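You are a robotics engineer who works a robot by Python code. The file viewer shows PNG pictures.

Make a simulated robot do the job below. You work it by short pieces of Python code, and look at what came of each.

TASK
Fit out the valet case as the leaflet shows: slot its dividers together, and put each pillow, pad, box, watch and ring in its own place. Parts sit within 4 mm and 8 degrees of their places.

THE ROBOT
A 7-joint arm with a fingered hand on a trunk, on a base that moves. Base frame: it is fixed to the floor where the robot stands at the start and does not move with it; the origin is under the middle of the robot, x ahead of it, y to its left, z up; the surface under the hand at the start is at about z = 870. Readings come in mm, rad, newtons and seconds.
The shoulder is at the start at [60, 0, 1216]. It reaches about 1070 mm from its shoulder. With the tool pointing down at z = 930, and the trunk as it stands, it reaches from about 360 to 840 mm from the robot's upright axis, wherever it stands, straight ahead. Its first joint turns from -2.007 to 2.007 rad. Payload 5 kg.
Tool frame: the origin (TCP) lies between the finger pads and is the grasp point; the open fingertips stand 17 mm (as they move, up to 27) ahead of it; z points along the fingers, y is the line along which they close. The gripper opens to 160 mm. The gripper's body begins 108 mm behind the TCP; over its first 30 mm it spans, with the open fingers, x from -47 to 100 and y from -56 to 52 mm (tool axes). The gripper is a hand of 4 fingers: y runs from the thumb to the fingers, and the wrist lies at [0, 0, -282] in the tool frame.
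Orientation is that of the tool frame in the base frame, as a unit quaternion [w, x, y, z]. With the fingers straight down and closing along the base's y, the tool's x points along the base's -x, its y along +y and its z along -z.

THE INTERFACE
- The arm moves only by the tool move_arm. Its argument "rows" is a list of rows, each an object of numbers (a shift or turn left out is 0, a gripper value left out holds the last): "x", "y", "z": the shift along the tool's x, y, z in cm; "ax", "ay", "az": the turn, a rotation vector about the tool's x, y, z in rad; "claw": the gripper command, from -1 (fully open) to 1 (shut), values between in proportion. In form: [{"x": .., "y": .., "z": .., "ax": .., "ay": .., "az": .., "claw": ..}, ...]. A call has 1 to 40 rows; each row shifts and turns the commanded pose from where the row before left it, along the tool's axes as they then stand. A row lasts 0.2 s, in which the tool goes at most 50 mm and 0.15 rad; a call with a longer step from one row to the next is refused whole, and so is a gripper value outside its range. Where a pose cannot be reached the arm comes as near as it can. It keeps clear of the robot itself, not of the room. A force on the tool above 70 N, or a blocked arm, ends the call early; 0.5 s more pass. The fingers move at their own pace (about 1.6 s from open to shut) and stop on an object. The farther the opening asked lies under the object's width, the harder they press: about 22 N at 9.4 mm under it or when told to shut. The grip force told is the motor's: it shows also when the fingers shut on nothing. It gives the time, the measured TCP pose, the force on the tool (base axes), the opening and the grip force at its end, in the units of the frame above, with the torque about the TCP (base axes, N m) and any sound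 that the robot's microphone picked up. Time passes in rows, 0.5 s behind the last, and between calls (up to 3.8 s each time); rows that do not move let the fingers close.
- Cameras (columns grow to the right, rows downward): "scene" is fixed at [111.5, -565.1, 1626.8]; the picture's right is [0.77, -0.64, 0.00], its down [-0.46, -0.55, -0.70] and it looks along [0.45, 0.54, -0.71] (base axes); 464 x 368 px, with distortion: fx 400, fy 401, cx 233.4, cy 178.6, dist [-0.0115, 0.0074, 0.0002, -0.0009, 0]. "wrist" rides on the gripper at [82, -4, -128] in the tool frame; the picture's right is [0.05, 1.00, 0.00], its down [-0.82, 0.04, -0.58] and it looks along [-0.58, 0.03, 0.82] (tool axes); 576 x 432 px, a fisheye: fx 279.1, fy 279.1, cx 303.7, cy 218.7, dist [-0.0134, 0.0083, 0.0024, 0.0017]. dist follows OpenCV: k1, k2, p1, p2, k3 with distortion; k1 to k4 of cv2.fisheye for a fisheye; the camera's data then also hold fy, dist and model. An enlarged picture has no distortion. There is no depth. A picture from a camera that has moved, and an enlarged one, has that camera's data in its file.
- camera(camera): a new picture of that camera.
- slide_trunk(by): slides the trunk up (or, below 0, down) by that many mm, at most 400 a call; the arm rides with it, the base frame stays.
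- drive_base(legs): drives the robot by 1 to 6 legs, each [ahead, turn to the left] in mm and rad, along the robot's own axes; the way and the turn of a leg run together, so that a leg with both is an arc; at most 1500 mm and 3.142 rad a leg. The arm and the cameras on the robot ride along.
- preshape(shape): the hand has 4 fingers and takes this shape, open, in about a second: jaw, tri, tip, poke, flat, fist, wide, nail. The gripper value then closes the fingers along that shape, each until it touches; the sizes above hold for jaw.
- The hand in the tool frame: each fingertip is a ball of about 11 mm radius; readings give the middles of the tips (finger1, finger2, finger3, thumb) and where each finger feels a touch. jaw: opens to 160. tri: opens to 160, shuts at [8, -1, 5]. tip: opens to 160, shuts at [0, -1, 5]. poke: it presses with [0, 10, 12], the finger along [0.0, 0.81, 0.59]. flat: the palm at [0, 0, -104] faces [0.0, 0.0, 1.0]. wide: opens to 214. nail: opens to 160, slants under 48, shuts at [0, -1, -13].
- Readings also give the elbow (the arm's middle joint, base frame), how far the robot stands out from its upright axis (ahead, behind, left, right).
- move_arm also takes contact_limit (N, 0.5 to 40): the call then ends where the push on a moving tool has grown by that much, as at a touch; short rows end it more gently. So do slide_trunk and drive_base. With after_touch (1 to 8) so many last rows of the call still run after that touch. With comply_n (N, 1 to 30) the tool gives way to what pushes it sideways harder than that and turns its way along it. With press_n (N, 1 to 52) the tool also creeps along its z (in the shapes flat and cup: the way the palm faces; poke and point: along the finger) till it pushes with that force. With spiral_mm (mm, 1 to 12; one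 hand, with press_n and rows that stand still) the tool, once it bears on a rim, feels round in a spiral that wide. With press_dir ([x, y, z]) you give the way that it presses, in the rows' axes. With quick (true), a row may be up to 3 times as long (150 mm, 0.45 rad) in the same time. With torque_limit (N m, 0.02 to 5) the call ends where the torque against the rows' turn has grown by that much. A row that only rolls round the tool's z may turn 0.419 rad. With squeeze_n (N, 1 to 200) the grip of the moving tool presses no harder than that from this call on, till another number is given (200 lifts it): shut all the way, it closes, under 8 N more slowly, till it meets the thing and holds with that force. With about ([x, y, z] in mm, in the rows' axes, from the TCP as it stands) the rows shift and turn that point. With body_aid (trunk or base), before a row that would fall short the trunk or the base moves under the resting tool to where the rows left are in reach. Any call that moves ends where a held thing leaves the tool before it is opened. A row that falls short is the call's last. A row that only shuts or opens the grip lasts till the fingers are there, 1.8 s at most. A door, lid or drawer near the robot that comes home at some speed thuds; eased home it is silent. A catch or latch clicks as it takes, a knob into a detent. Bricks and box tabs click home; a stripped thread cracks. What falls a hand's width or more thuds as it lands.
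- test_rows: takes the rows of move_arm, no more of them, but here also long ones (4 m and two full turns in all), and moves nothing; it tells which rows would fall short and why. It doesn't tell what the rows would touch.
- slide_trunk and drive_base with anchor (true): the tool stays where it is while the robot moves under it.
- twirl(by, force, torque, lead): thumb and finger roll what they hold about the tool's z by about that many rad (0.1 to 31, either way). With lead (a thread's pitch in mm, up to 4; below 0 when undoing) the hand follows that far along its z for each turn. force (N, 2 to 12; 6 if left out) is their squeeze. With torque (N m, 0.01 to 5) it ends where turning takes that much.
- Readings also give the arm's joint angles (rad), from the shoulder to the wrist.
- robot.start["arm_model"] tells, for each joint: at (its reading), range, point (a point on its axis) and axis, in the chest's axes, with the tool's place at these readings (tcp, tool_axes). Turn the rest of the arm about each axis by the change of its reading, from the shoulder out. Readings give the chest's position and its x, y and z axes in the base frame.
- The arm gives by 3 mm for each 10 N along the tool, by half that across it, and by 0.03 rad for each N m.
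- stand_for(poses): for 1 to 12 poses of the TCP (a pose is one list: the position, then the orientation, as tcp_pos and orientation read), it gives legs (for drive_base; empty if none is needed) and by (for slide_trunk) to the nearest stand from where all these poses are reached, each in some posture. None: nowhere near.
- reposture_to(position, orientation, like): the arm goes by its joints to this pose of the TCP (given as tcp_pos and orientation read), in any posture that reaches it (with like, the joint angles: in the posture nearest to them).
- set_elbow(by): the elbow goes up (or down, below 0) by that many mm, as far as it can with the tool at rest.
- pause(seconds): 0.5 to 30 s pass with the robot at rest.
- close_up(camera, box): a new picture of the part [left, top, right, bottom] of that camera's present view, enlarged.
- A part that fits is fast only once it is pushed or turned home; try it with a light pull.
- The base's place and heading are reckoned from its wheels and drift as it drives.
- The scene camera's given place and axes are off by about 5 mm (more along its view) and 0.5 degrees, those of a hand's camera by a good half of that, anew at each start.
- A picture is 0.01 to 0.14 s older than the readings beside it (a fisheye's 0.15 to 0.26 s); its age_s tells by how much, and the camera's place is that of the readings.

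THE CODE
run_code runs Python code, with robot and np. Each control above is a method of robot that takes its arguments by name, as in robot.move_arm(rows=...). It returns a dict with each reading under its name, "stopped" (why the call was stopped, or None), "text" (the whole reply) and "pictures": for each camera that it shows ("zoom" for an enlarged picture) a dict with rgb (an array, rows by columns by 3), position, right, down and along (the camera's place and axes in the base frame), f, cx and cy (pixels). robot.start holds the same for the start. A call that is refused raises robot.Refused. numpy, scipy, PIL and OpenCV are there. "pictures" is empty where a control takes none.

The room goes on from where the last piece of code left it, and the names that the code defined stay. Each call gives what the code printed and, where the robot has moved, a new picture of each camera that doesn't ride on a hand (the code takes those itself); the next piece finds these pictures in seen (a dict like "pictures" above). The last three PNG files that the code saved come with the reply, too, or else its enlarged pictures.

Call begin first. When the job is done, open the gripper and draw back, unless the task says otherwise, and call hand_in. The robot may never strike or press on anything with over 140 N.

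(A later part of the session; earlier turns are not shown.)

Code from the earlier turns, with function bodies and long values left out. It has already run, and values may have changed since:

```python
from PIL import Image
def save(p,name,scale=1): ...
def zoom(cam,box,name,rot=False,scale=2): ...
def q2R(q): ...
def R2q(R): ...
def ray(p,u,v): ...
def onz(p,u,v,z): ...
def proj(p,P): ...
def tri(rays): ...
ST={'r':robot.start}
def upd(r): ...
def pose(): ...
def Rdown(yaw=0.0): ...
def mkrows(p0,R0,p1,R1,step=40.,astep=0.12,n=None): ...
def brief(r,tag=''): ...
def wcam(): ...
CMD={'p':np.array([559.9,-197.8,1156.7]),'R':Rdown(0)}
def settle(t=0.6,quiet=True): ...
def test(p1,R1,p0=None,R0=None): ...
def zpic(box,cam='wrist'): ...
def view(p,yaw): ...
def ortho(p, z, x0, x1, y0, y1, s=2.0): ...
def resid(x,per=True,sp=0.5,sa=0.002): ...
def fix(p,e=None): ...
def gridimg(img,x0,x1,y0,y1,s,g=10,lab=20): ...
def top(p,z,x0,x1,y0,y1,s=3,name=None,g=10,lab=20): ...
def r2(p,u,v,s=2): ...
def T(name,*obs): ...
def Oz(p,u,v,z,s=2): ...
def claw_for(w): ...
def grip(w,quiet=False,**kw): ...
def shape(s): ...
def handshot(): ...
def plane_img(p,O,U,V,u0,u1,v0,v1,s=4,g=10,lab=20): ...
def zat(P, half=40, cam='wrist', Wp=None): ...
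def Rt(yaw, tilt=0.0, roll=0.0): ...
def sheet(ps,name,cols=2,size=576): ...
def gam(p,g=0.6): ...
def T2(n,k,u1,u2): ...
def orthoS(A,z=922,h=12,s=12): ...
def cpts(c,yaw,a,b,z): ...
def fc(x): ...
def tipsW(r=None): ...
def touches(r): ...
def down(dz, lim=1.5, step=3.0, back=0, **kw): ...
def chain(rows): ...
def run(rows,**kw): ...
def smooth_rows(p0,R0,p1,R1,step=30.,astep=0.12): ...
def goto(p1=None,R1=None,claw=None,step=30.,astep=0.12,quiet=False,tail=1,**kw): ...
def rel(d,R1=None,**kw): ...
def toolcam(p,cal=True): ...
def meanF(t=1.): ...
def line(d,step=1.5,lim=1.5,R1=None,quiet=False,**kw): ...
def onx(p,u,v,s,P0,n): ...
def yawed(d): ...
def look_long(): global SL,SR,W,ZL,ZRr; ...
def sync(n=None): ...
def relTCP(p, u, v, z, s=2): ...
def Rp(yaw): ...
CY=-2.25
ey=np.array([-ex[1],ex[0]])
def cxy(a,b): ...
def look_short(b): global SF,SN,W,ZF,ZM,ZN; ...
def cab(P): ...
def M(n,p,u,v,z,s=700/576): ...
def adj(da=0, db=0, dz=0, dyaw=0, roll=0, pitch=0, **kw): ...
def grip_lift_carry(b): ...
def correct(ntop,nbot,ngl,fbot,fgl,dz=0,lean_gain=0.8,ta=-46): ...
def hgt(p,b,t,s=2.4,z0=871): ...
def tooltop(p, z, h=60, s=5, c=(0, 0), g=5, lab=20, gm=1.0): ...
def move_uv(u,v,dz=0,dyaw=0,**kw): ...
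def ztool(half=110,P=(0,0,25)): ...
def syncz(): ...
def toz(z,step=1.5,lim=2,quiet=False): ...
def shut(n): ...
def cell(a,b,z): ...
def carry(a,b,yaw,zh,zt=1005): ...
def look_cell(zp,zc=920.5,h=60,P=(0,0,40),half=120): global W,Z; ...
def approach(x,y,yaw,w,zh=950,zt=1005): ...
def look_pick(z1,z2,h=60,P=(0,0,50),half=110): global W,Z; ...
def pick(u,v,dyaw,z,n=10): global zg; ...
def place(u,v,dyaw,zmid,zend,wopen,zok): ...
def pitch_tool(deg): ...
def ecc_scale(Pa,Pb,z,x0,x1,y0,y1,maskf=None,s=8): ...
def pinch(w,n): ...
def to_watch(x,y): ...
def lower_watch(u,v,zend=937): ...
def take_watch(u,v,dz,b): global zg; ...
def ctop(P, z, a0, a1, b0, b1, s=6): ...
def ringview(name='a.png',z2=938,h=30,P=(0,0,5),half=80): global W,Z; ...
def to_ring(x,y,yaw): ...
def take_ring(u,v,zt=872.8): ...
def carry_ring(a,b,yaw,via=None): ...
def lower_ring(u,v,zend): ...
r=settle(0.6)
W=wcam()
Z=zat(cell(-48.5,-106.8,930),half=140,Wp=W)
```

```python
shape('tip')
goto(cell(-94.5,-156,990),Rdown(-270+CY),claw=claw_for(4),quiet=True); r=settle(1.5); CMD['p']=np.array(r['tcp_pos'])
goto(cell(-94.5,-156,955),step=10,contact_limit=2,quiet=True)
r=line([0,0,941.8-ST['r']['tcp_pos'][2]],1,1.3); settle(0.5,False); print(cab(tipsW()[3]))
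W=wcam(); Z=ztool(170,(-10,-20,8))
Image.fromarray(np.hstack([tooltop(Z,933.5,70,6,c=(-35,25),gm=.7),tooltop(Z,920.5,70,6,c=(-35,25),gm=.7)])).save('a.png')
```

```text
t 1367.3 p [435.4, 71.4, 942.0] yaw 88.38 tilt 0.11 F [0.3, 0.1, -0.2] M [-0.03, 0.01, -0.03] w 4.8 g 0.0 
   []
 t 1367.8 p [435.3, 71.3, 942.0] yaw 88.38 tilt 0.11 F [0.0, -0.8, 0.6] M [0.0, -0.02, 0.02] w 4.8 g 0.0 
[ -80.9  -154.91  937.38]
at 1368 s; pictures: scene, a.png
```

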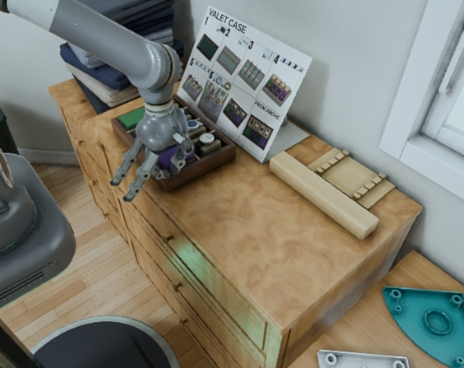

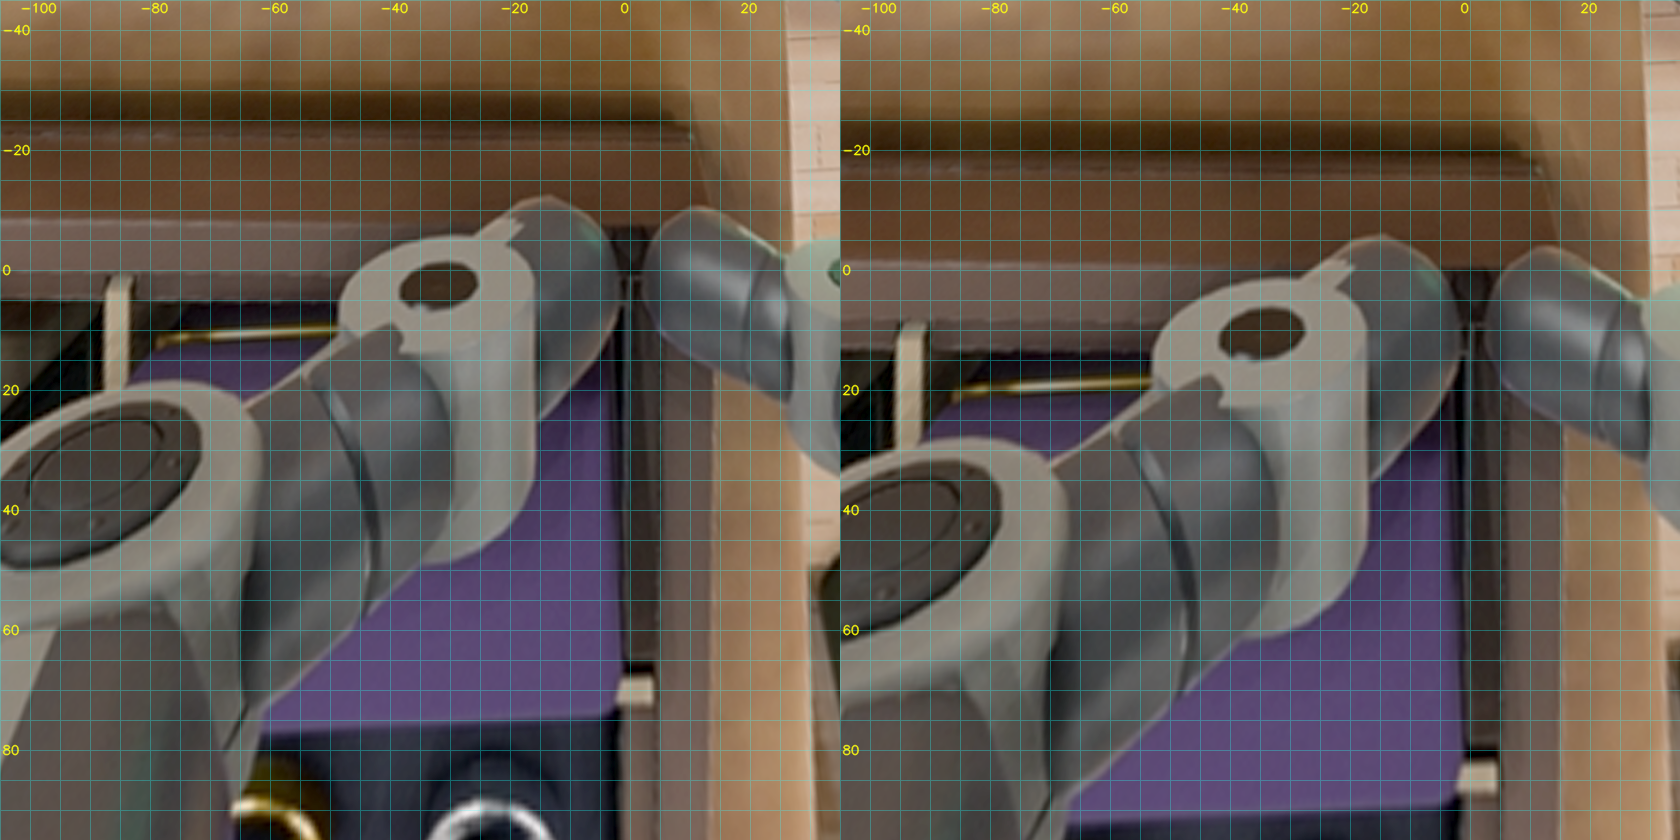

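```python
r=line([*(ey*7.3),0],0.7,3); settle(0.5,False)
line([*(-ey*3),0],1,3,quiet=True); line([0,0,35],5,3,quiet=True)
goto([*CMD['p'][:2],1005],step=15,quiet=True)
shape('jaw')
ims=[]; ims2=[]; ZZ={}
for b in [-106.8,-35.6,35.6,106.8]:
    goto(cell(-82-48.5,b,1005),Rdown(-180+CY),quiet=True); settle(0.8)
    W=wcam(); Z=zat(cell(-48.5,b,930),half=140,Wp=W); ZZ[('n',b)]=Z
    zp=933.5 if abs(b)>50 else 914
    ims.append(np.vstack([gam(ctop(Z,zp,-105,10,b-45,b+45,5),.7),gam(ctop(Z,920.5,-105,10,b-45,b+45,5),.7)]))
Image.fromarray(np.hstack(ims[::-1])).save('a.png')
```

```text
t 1370.1 p [436.0, 79.7, 942.7] yaw 88.38 tilt 0.11 F [0.6, 0.7, 0.3] M [0.01, 0.01, 0.02] w 4.8 g 0.1 
   []
 t 1370.6 p [436.1, 79.7, 942.7] yaw 88.38 tilt 0.11 F [0.3, 0.2, -0.3] M [0.02, -0.02, 0.01] w 4.8 g 0.3
at 1387 s; pictures: scene, a.png
```

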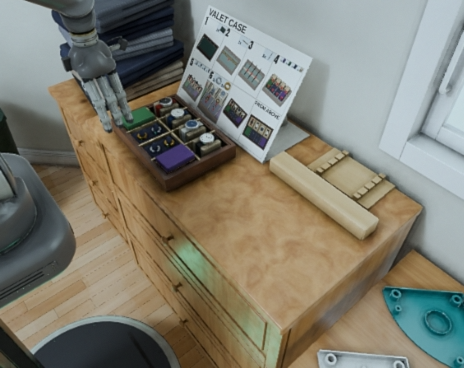

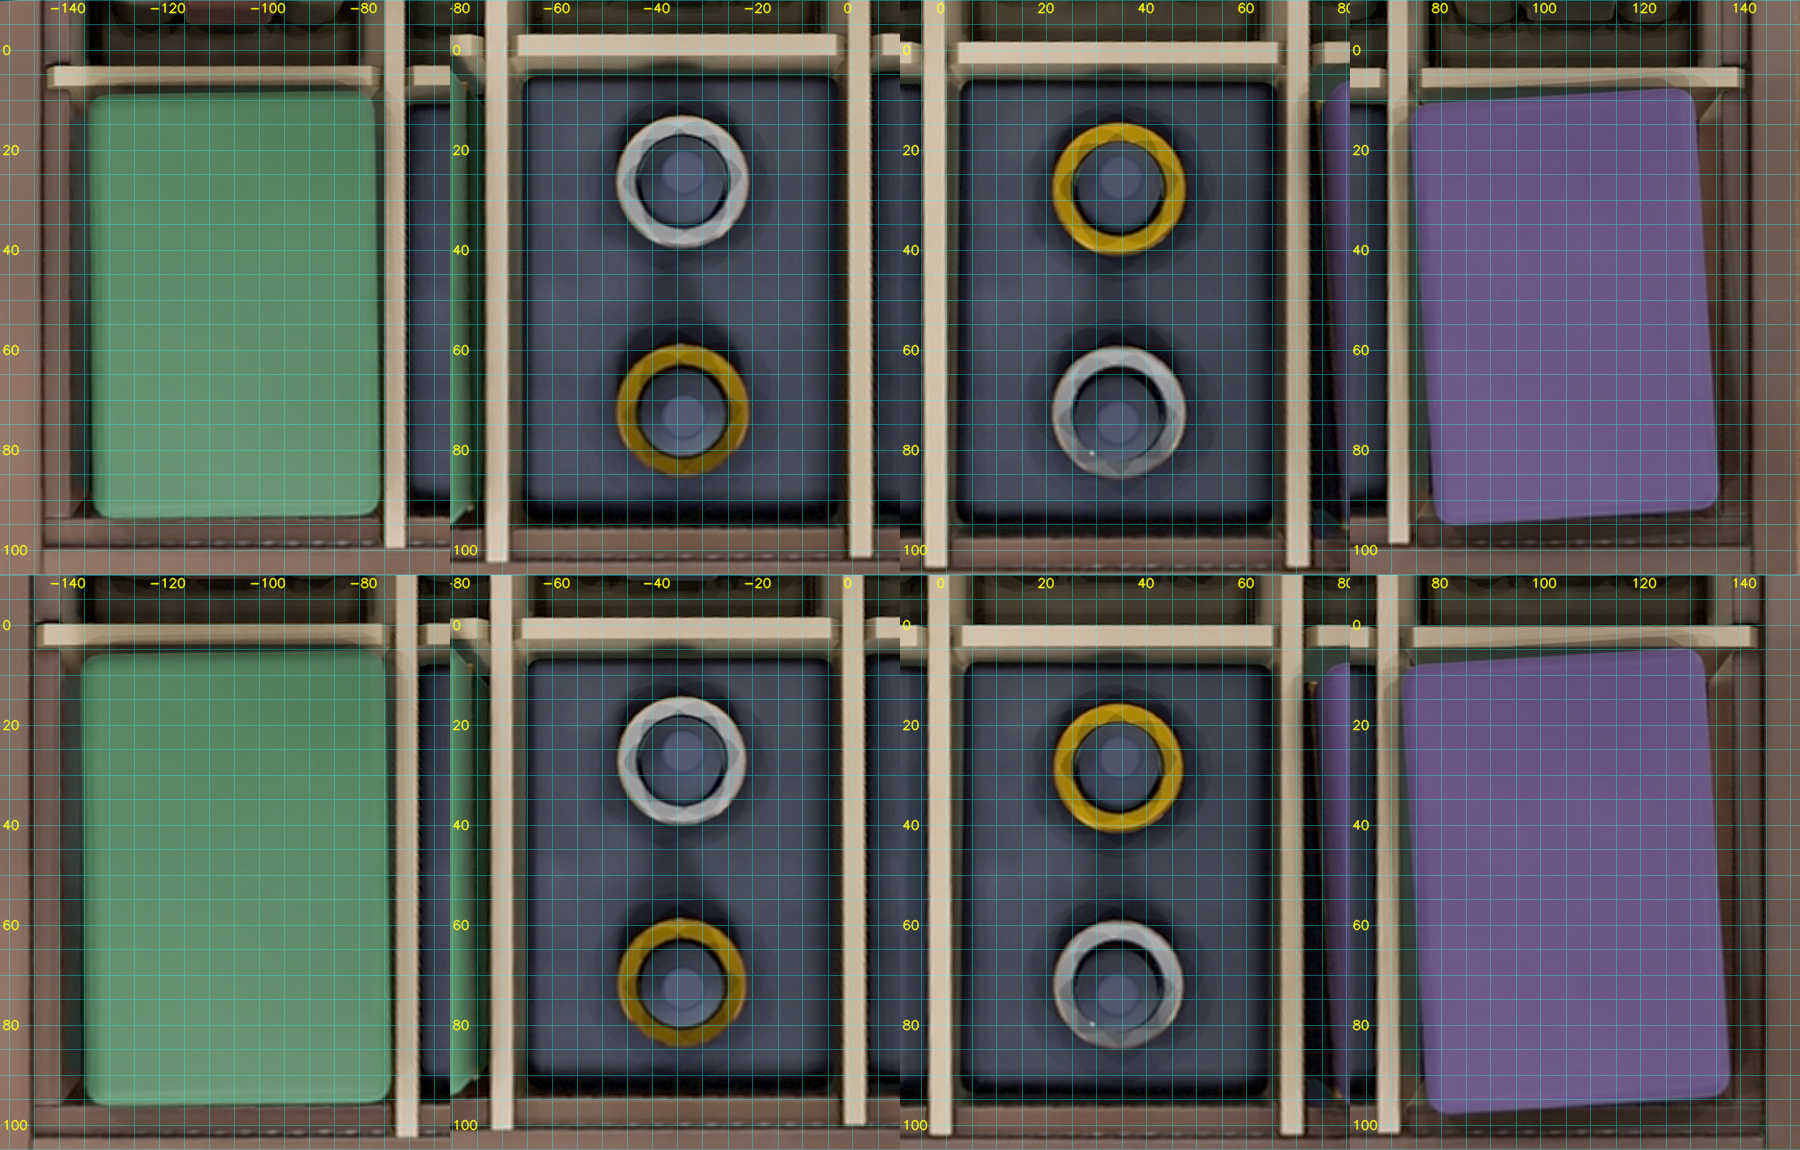

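```python
goto(cell(-48.5,-106.8,1005),claw=claw_for(70),quiet=True); r=settle(1.0); CMD['p']=np.array(r['tcp_pos'])
goto(cell(-48.5,-106.8,960),step=10,contact_limit=2,quiet=True); settle(0.6,False)
look_cell(933.5,920.5,h=70,P=(0,0,30),half=160)
```

```text
t 1393.4 p [483.3, 118.1, 960.1] yaw 178.17 tilt 0.34 F [0.4, 0.0, 0.1] M [0.01, -0.04, 0.01] w 70.5 g 0.1
at 1393 s; pictures: scene, a.png
```

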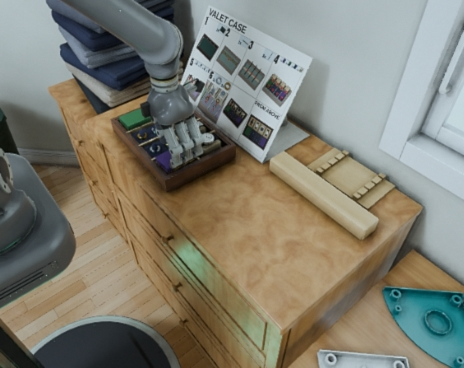

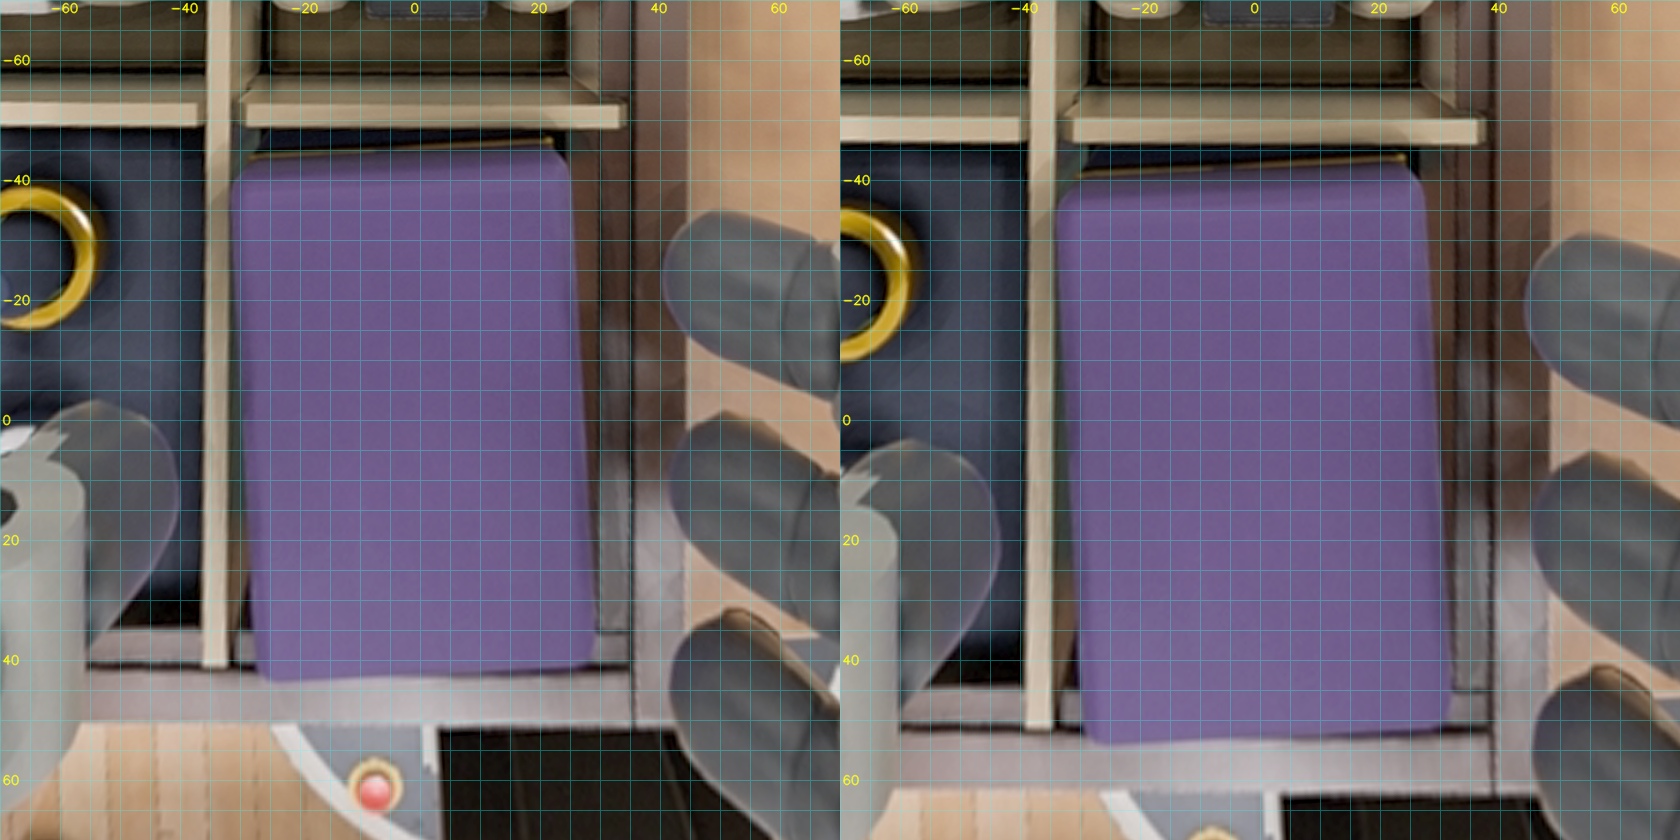

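```python
move_uv(0,0,-3,-0.4,quiet=True)
r=toz(945,1.5,1.5)
r=toz(934,0.6,1.3)
rel([0,0,0.8],quiet=True); settle(0.5,False)
r=run([dict(claw=claw_for(48))]+[dict(x=0.)]*4,squeeze_n=6); brief(r); print(touches(r))
r=grip(68)
r=line([0,0,25],step=3,lim=4); settle(0.5)
look_cell(933.5,920.5,h=70,P=(0,0,30),half=160)
```

```text
t 1396.1 p [484.0, 118.2, 946.0] yaw 177.71 tilt 0.34 F [-0.3, 0.1, -0.5] M [0.0, 0.03, 0.0] w 70.5 g 0.0 
   []
 t 1399.0 p [483.3, 119.1, 938.9] yaw 177.71 tilt 0.34 F [-0.6, 0.5, 0.9] M [-0.05, 0.02, 0.0] w 70.5 g 0.0 STOP stopped in row 12: the force on the tool changed by as much as was asked; the commanded pose now lies on the row's line, as far along as the tool got
   ['touch: [-, -, [-35.8, 45.9, 18.9], -]']
 t 1400.0 p [484.2, 118.9, 939.6] yaw 177.71 tilt 0.47 F [-0.1, 0.4, 0.0] M [0.02, 0.0, 0.06] w 70.4 g 0.0 
 t 1402.0 p [484.2, 118.9, 939.4] yaw 177.71 tilt 0.47 F [-0.6, -0.3, -0.4] M [0.0, 0.02, 0.02] w 55.0 g 5.8 
['touch: [[29.9, 26.4, 6.2], [0.6, 28.8, 7.0], [-31.2, 29.7, 6.0], [0.0, -29.2, 5.4]]']
 t 1403.4 p [484.2, 118.9, 939.6] yaw 177.71 tilt 0.47 F [-0.3, 0.4, 0.0] M [-0.01, 0.01, 0.0] w 66.9 g 0.0 
   tips [[29.8, 44.5, 6.1], [0.5, 44.6, 6.9], [-29.7, 44.1, 6.0], [-0.3, -45.8, 4.9]] []
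 t 1405.6 p [482.8, 118.6, 963.6] yaw 177.71 tilt 0.47 F [-0.3, -0.2, -0.5] M [0.0, -0.01, 0.0] w 66.9 g 0.2 
   []
at 1406 s; pictures: scene, a.png
```

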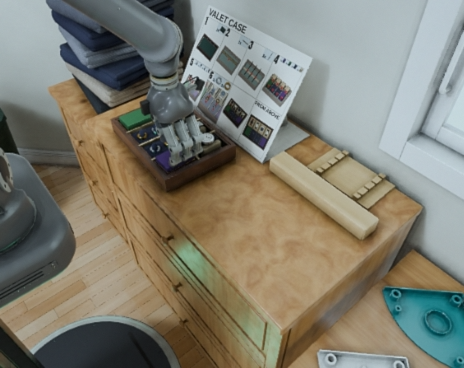

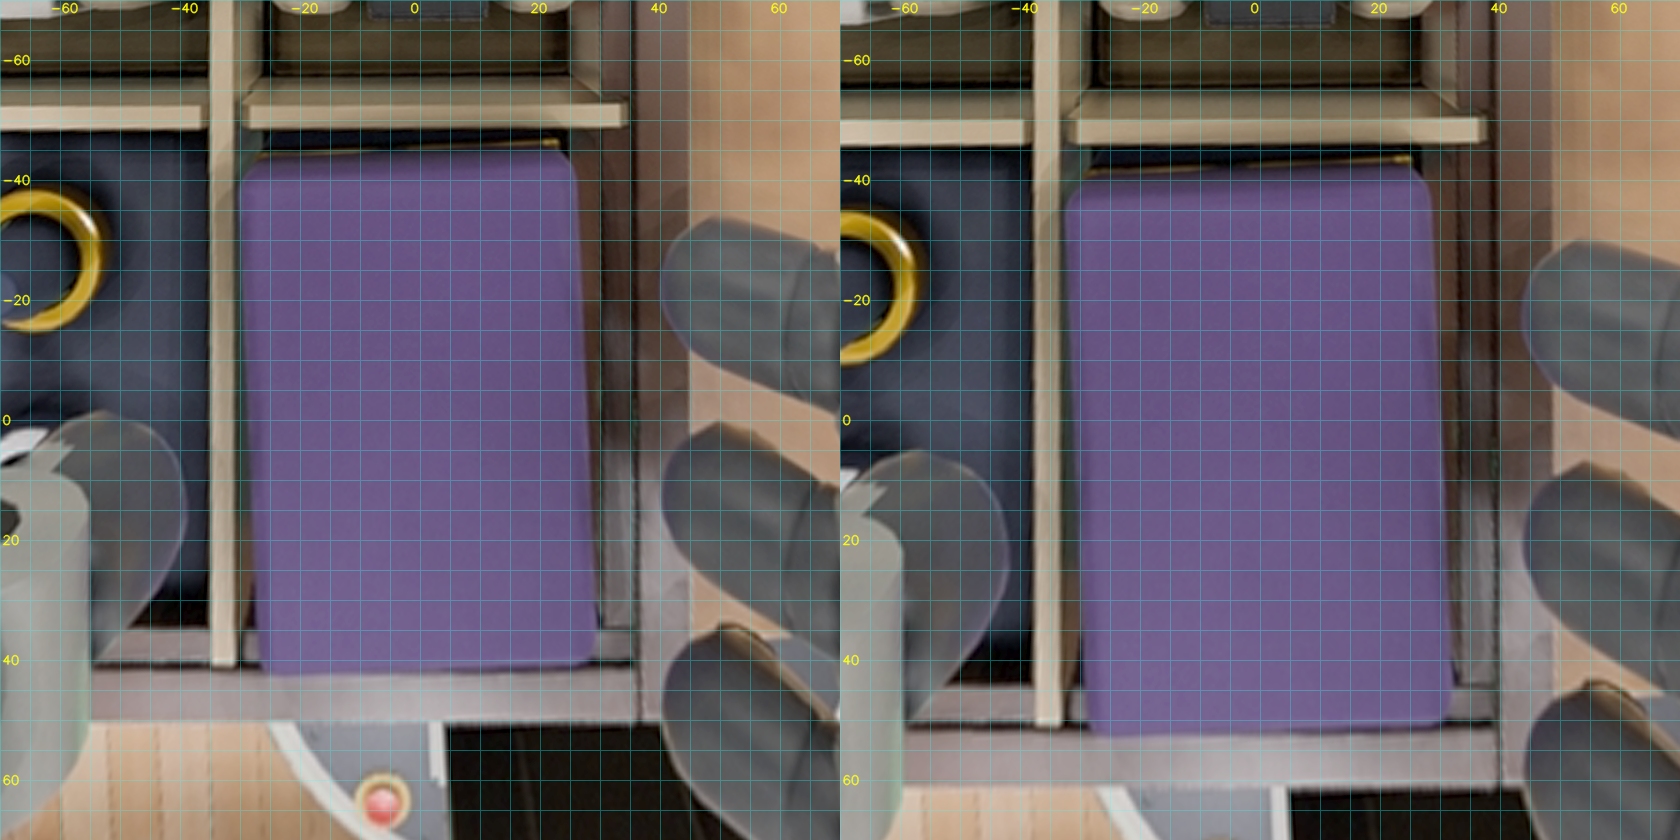

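```python
r=line([0,0,-24],1.0,1.5); 
if r['stopped']: rel([0,0,0.8],quiet=True)
settle(0.5,False)
r=run([dict(claw=claw_for(48))]+[dict(x=0.)]*4,squeeze_n=8); brief(r); print(touches(r))
r=rel([0,0,0],yawed(-3.2),astep=0.01,contact_limit=4); settle(0.5,False); print(touches(ST['r']))
r=grip(68)
r=line([0,0,25],step=3,lim=4)
goto([*CMD['p'][:2],1005],step=15,quiet=True)
goto(cell(-82-48.5,-106.8,1005),Rdown(-180+CY),claw=-1,quiet=True); settle(0.8)
W=wcam(); Z=zat(cell(-48.5,-106.8,930),half=140,Wp=W)
Image.fromarray(np.hstack([ctop(Z,933.5,-115,15,-160,-55),ctop(Z,920.5,-115,15,-160,-55)])).save('b.png')
ims=[]
for b in [-106.8,-35.6,35.6,106.8]:
    goto(cell(-82+48.5,b,1005),Rdown(-180+CY),quiet=True); settle(0.8)
    W=wcam(); Z=zat(cell(48.5,b,930),half=140,Wp=W); ZZ[('f',b)]=Z
    ims.append(np.vstack([gam(ctop(Z,935,-10,105,b-45,b+45,5),.7),gam(ctop(Z,920.5,-10,105,b-45,b+45,5),.7)]))
Image.fromarray(np.hstack(ims[::-1])).save('a.png')
```

```text
t 1411.2 p [484.4, 118.9, 941.8] yaw 177.71 tilt 0.47 F [0.7, 0.3, -0.2] M [-0.01, -0.01, -0.02] w 66.9 g 0.1 
   []
 t 1411.7 p [484.4, 118.9, 941.9] yaw 177.71 tilt 0.47 F [0.7, -0.6, 0.0] M [-0.02, -0.03, -0.02] w 66.9 g 0.0 
 t 1413.4 p [484.4, 118.8, 941.8] yaw 177.71 tilt 0.47 F [-0.1, 0.0, 0.1] M [0.0, -0.01, -0.02] w 53.6 g 7.9 
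['touch: [[29.5, 28.2, 7.2], [-0.3, 27.4, 6.6], [-31.1, 28.9, 7.0], [-0.4, -30.1, 6.8]]']
 t 1415.6 p [484.1, 119.0, 941.8] yaw 174.84 tilt 0.34 F [-0.5, 0.3, 0.3] M [0.0, -0.02, -0.03] w 53.6 g 8.2 
 t 1416.2 p [484.1, 119.0, 941.8] yaw 174.84 tilt 0.36 F [-0.3, 1.0, 0.1] M [-0.02, -0.02, 0.01] w 53.6 g 7.5 
['touch: [[29.7, 27.1, 7.1], [0.1, 27.7, 6.8], [-32.0, 29.6, 6.3], [-0.6, -30.6, 7.4]]']
 t 1417.5 p [484.1, 119.0, 941.7] yaw 174.84 tilt 0.34 F [0.5, 0.9, -0.5] M [0.01, 0.03, -0.05] w 67.0 g 0.1 
   tips [[29.9, 44.1, 6.5], [0.2, 44.0, 5.9], [-30.1, 43.9, 5.9], [0.7, -46.0, 4.6]] []
 t 1419.7 p [483.3, 119.6, 966.4] yaw 174.84 tilt 0.34 F [-0.2, 0.2, 0.6] M [0.04, 0.02, 0.02] w 67.0 g 0.1 
   []
at 1432 s; pictures: scene, b.png, a.png
```

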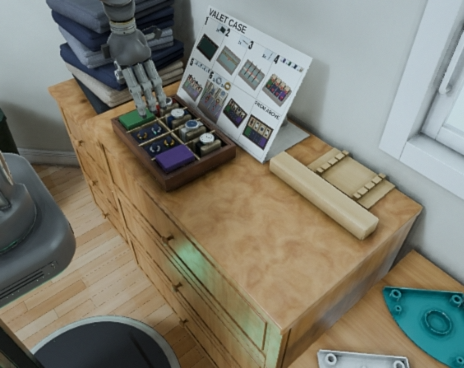

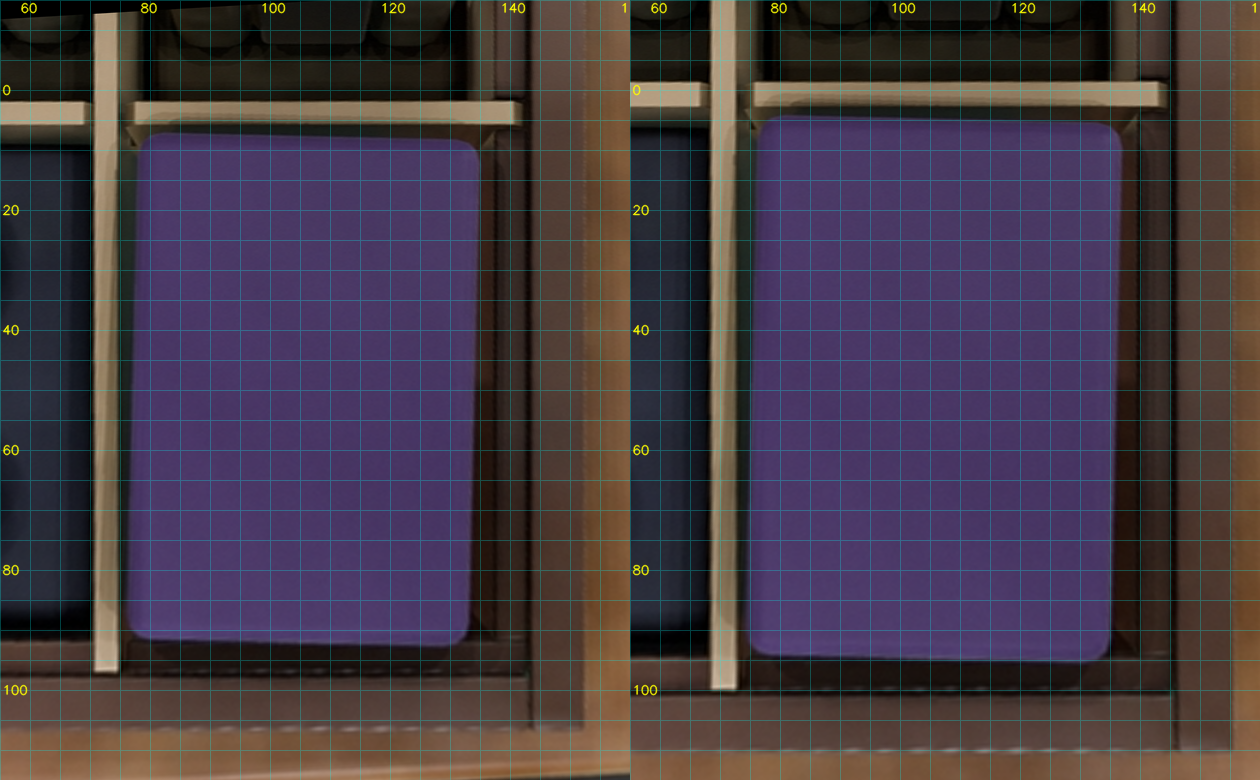

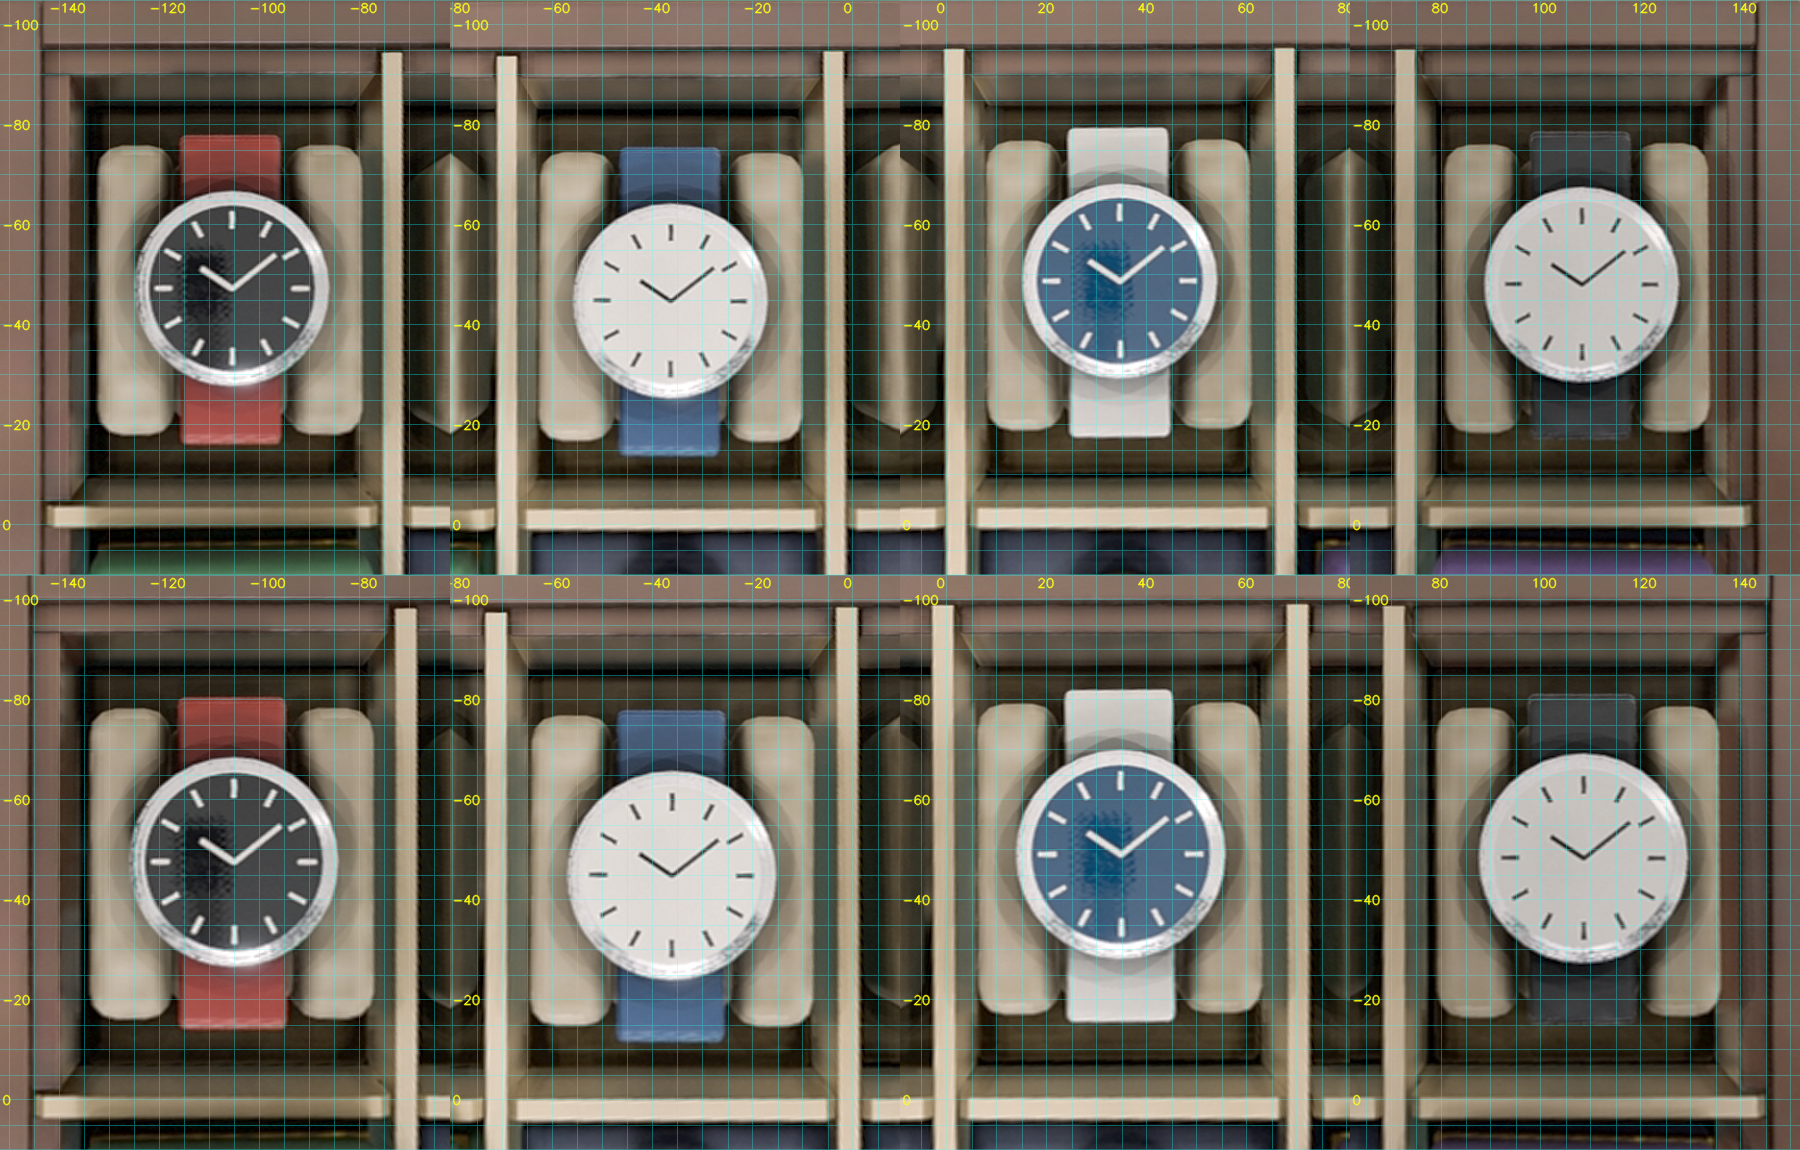

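```python
goto([*CMD['p'][:2],1080],step=20,quiet=True)
goto([420,200,1150],Rdown(-180),claw=-1,quiet=True); settle(1,False)
W=wcam(); save(W,'c.png',2)
goto([380,330,1200],Rdown(-180),quiet=True); r=settle(1,False)
S1=robot.camera(camera='scene')['pictures']['scene']
A=np.asarray(robot.start['pictures']['scene']['rgb']).astype(np.uint8); B=np.asarray(S1['rgb']).astype(np.uint8)
Image.fromarray(np.hstack([A,B])).resize((1856,736),Image.LANCZOS).save('b.png')
Zs=robot.close_up(camera='scene',box=[105,70,305,200])['pictures']['zoom']; save(Zs,'a.png',3)
```

```text
t 1436.9 p [417.9, 200.4, 1149.1] yaw -179.77 tilt 0.00 F [-0.5, 0.3, -0.9] M [0.04, -0.02, 0.03] w 159.8 g 0.1 
 t 1442.3 p [376.8, 330.6, 1200.8] yaw -179.66 tilt 0.00 F [0.7, 0.9, 1.2] M [0.0, 0.0, -0.01] w 159.8 g 0.1
at 1442 s; pictures: scene, c.png, b.png, a.png
```

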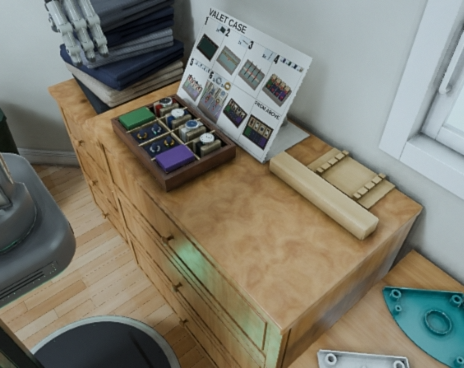

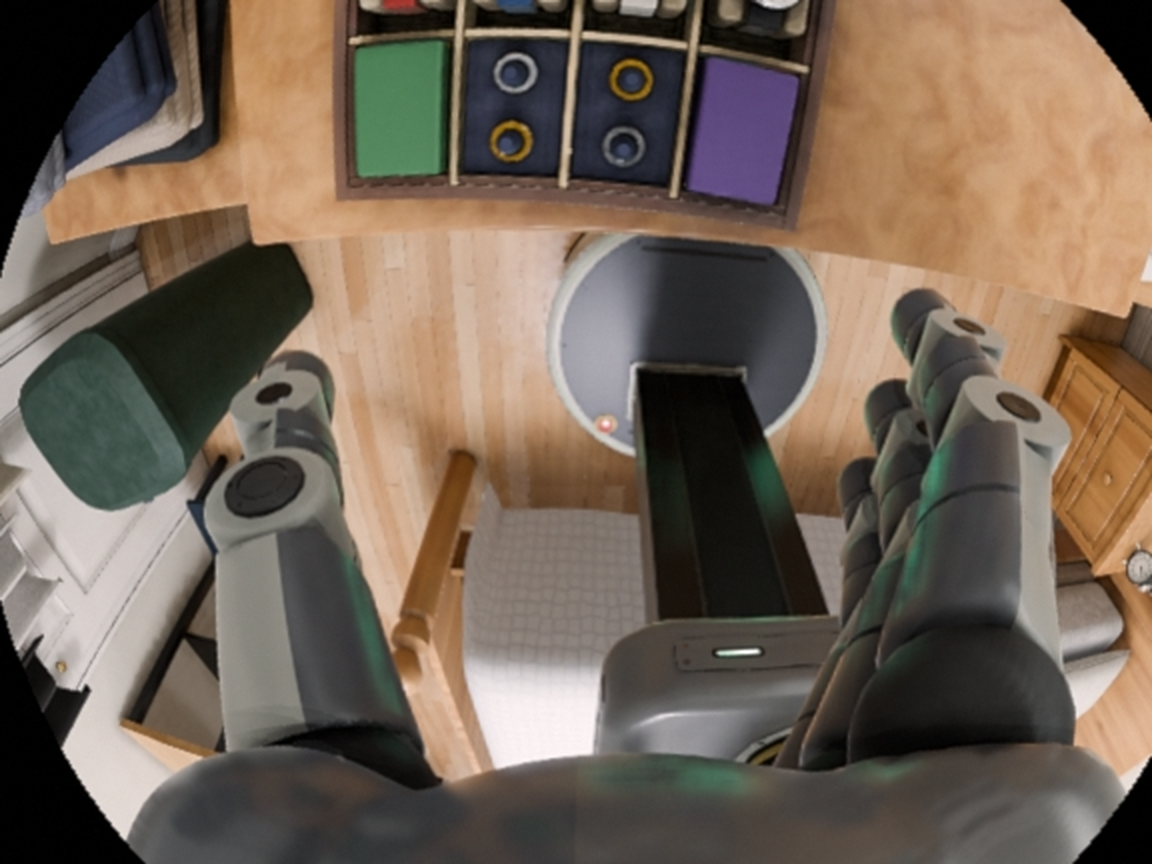

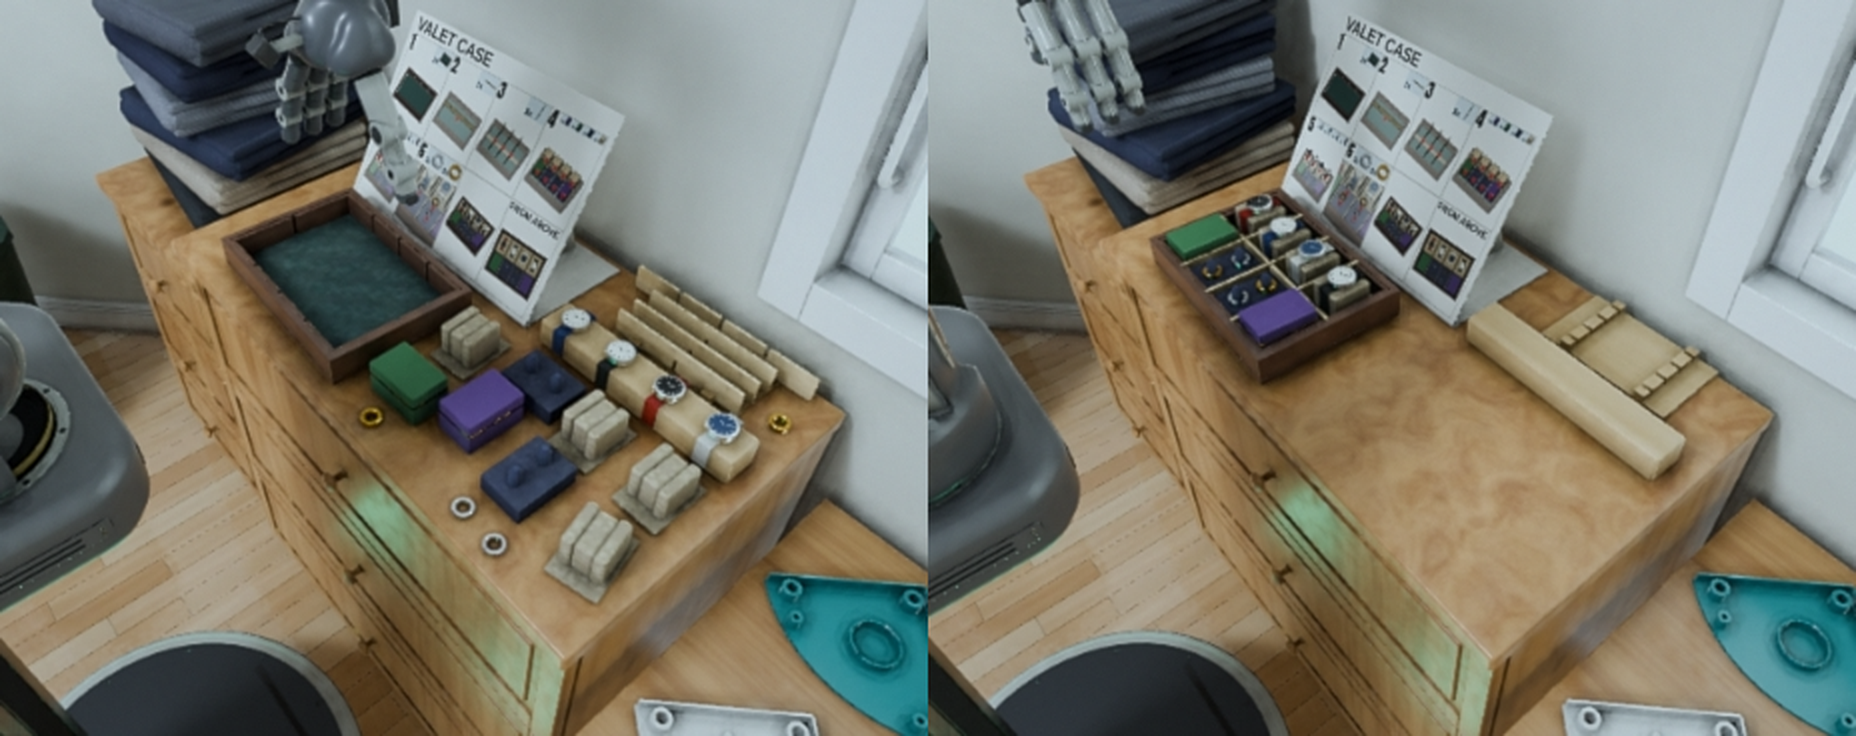

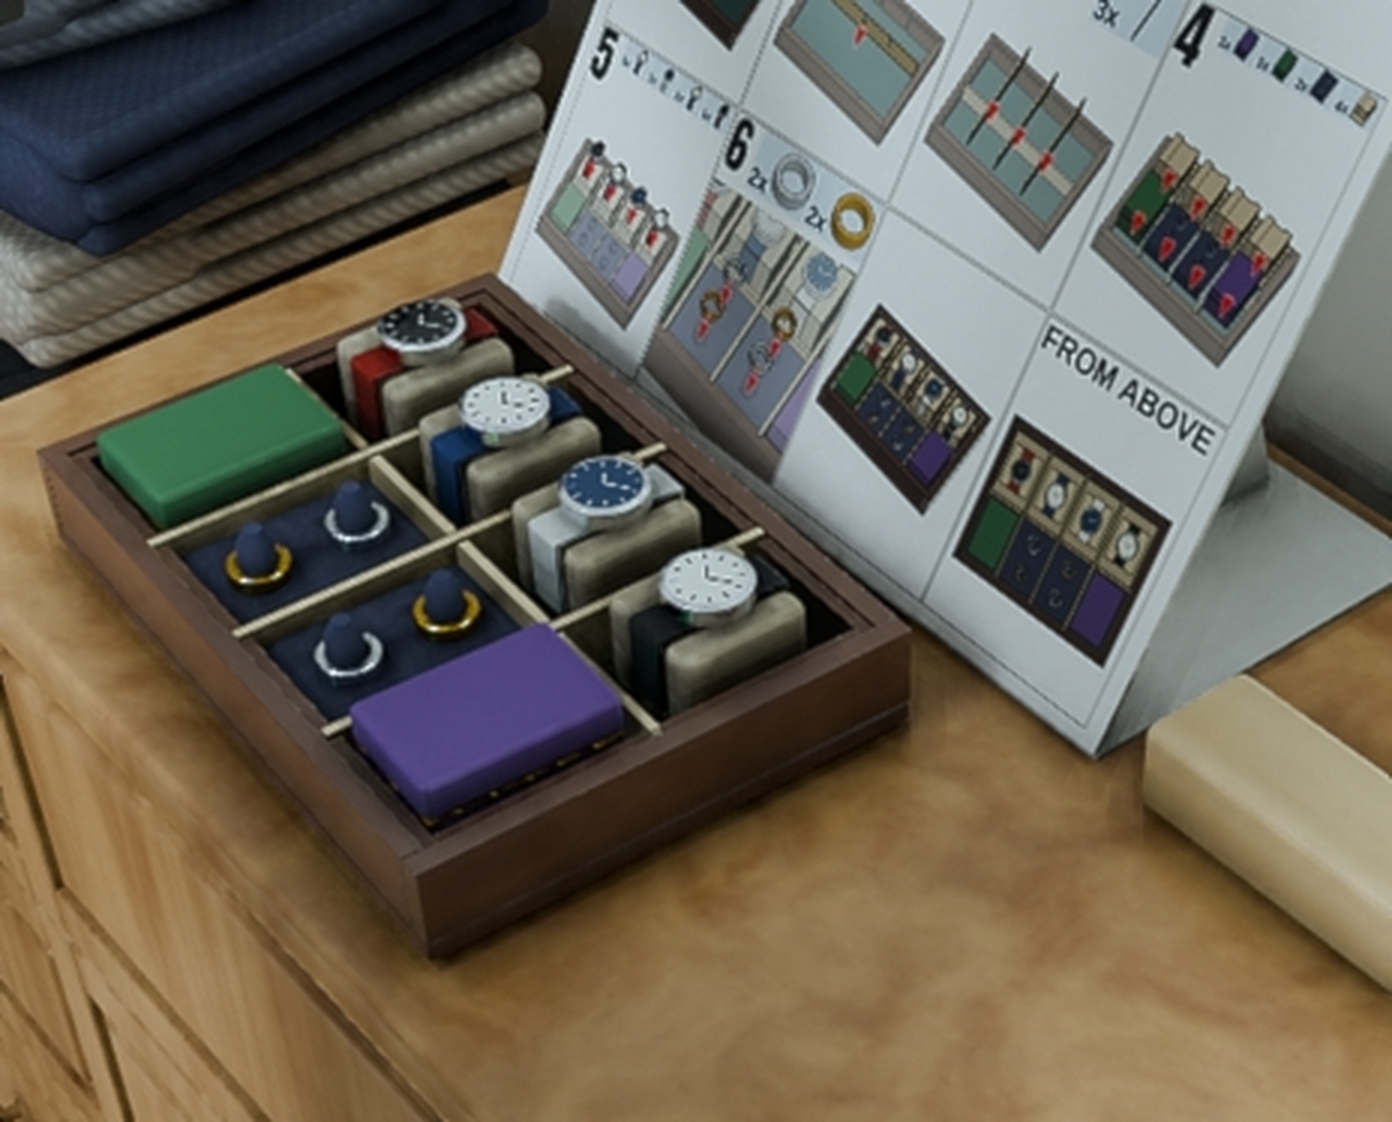

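Request:
hand_in()

```text
Handed in.
```

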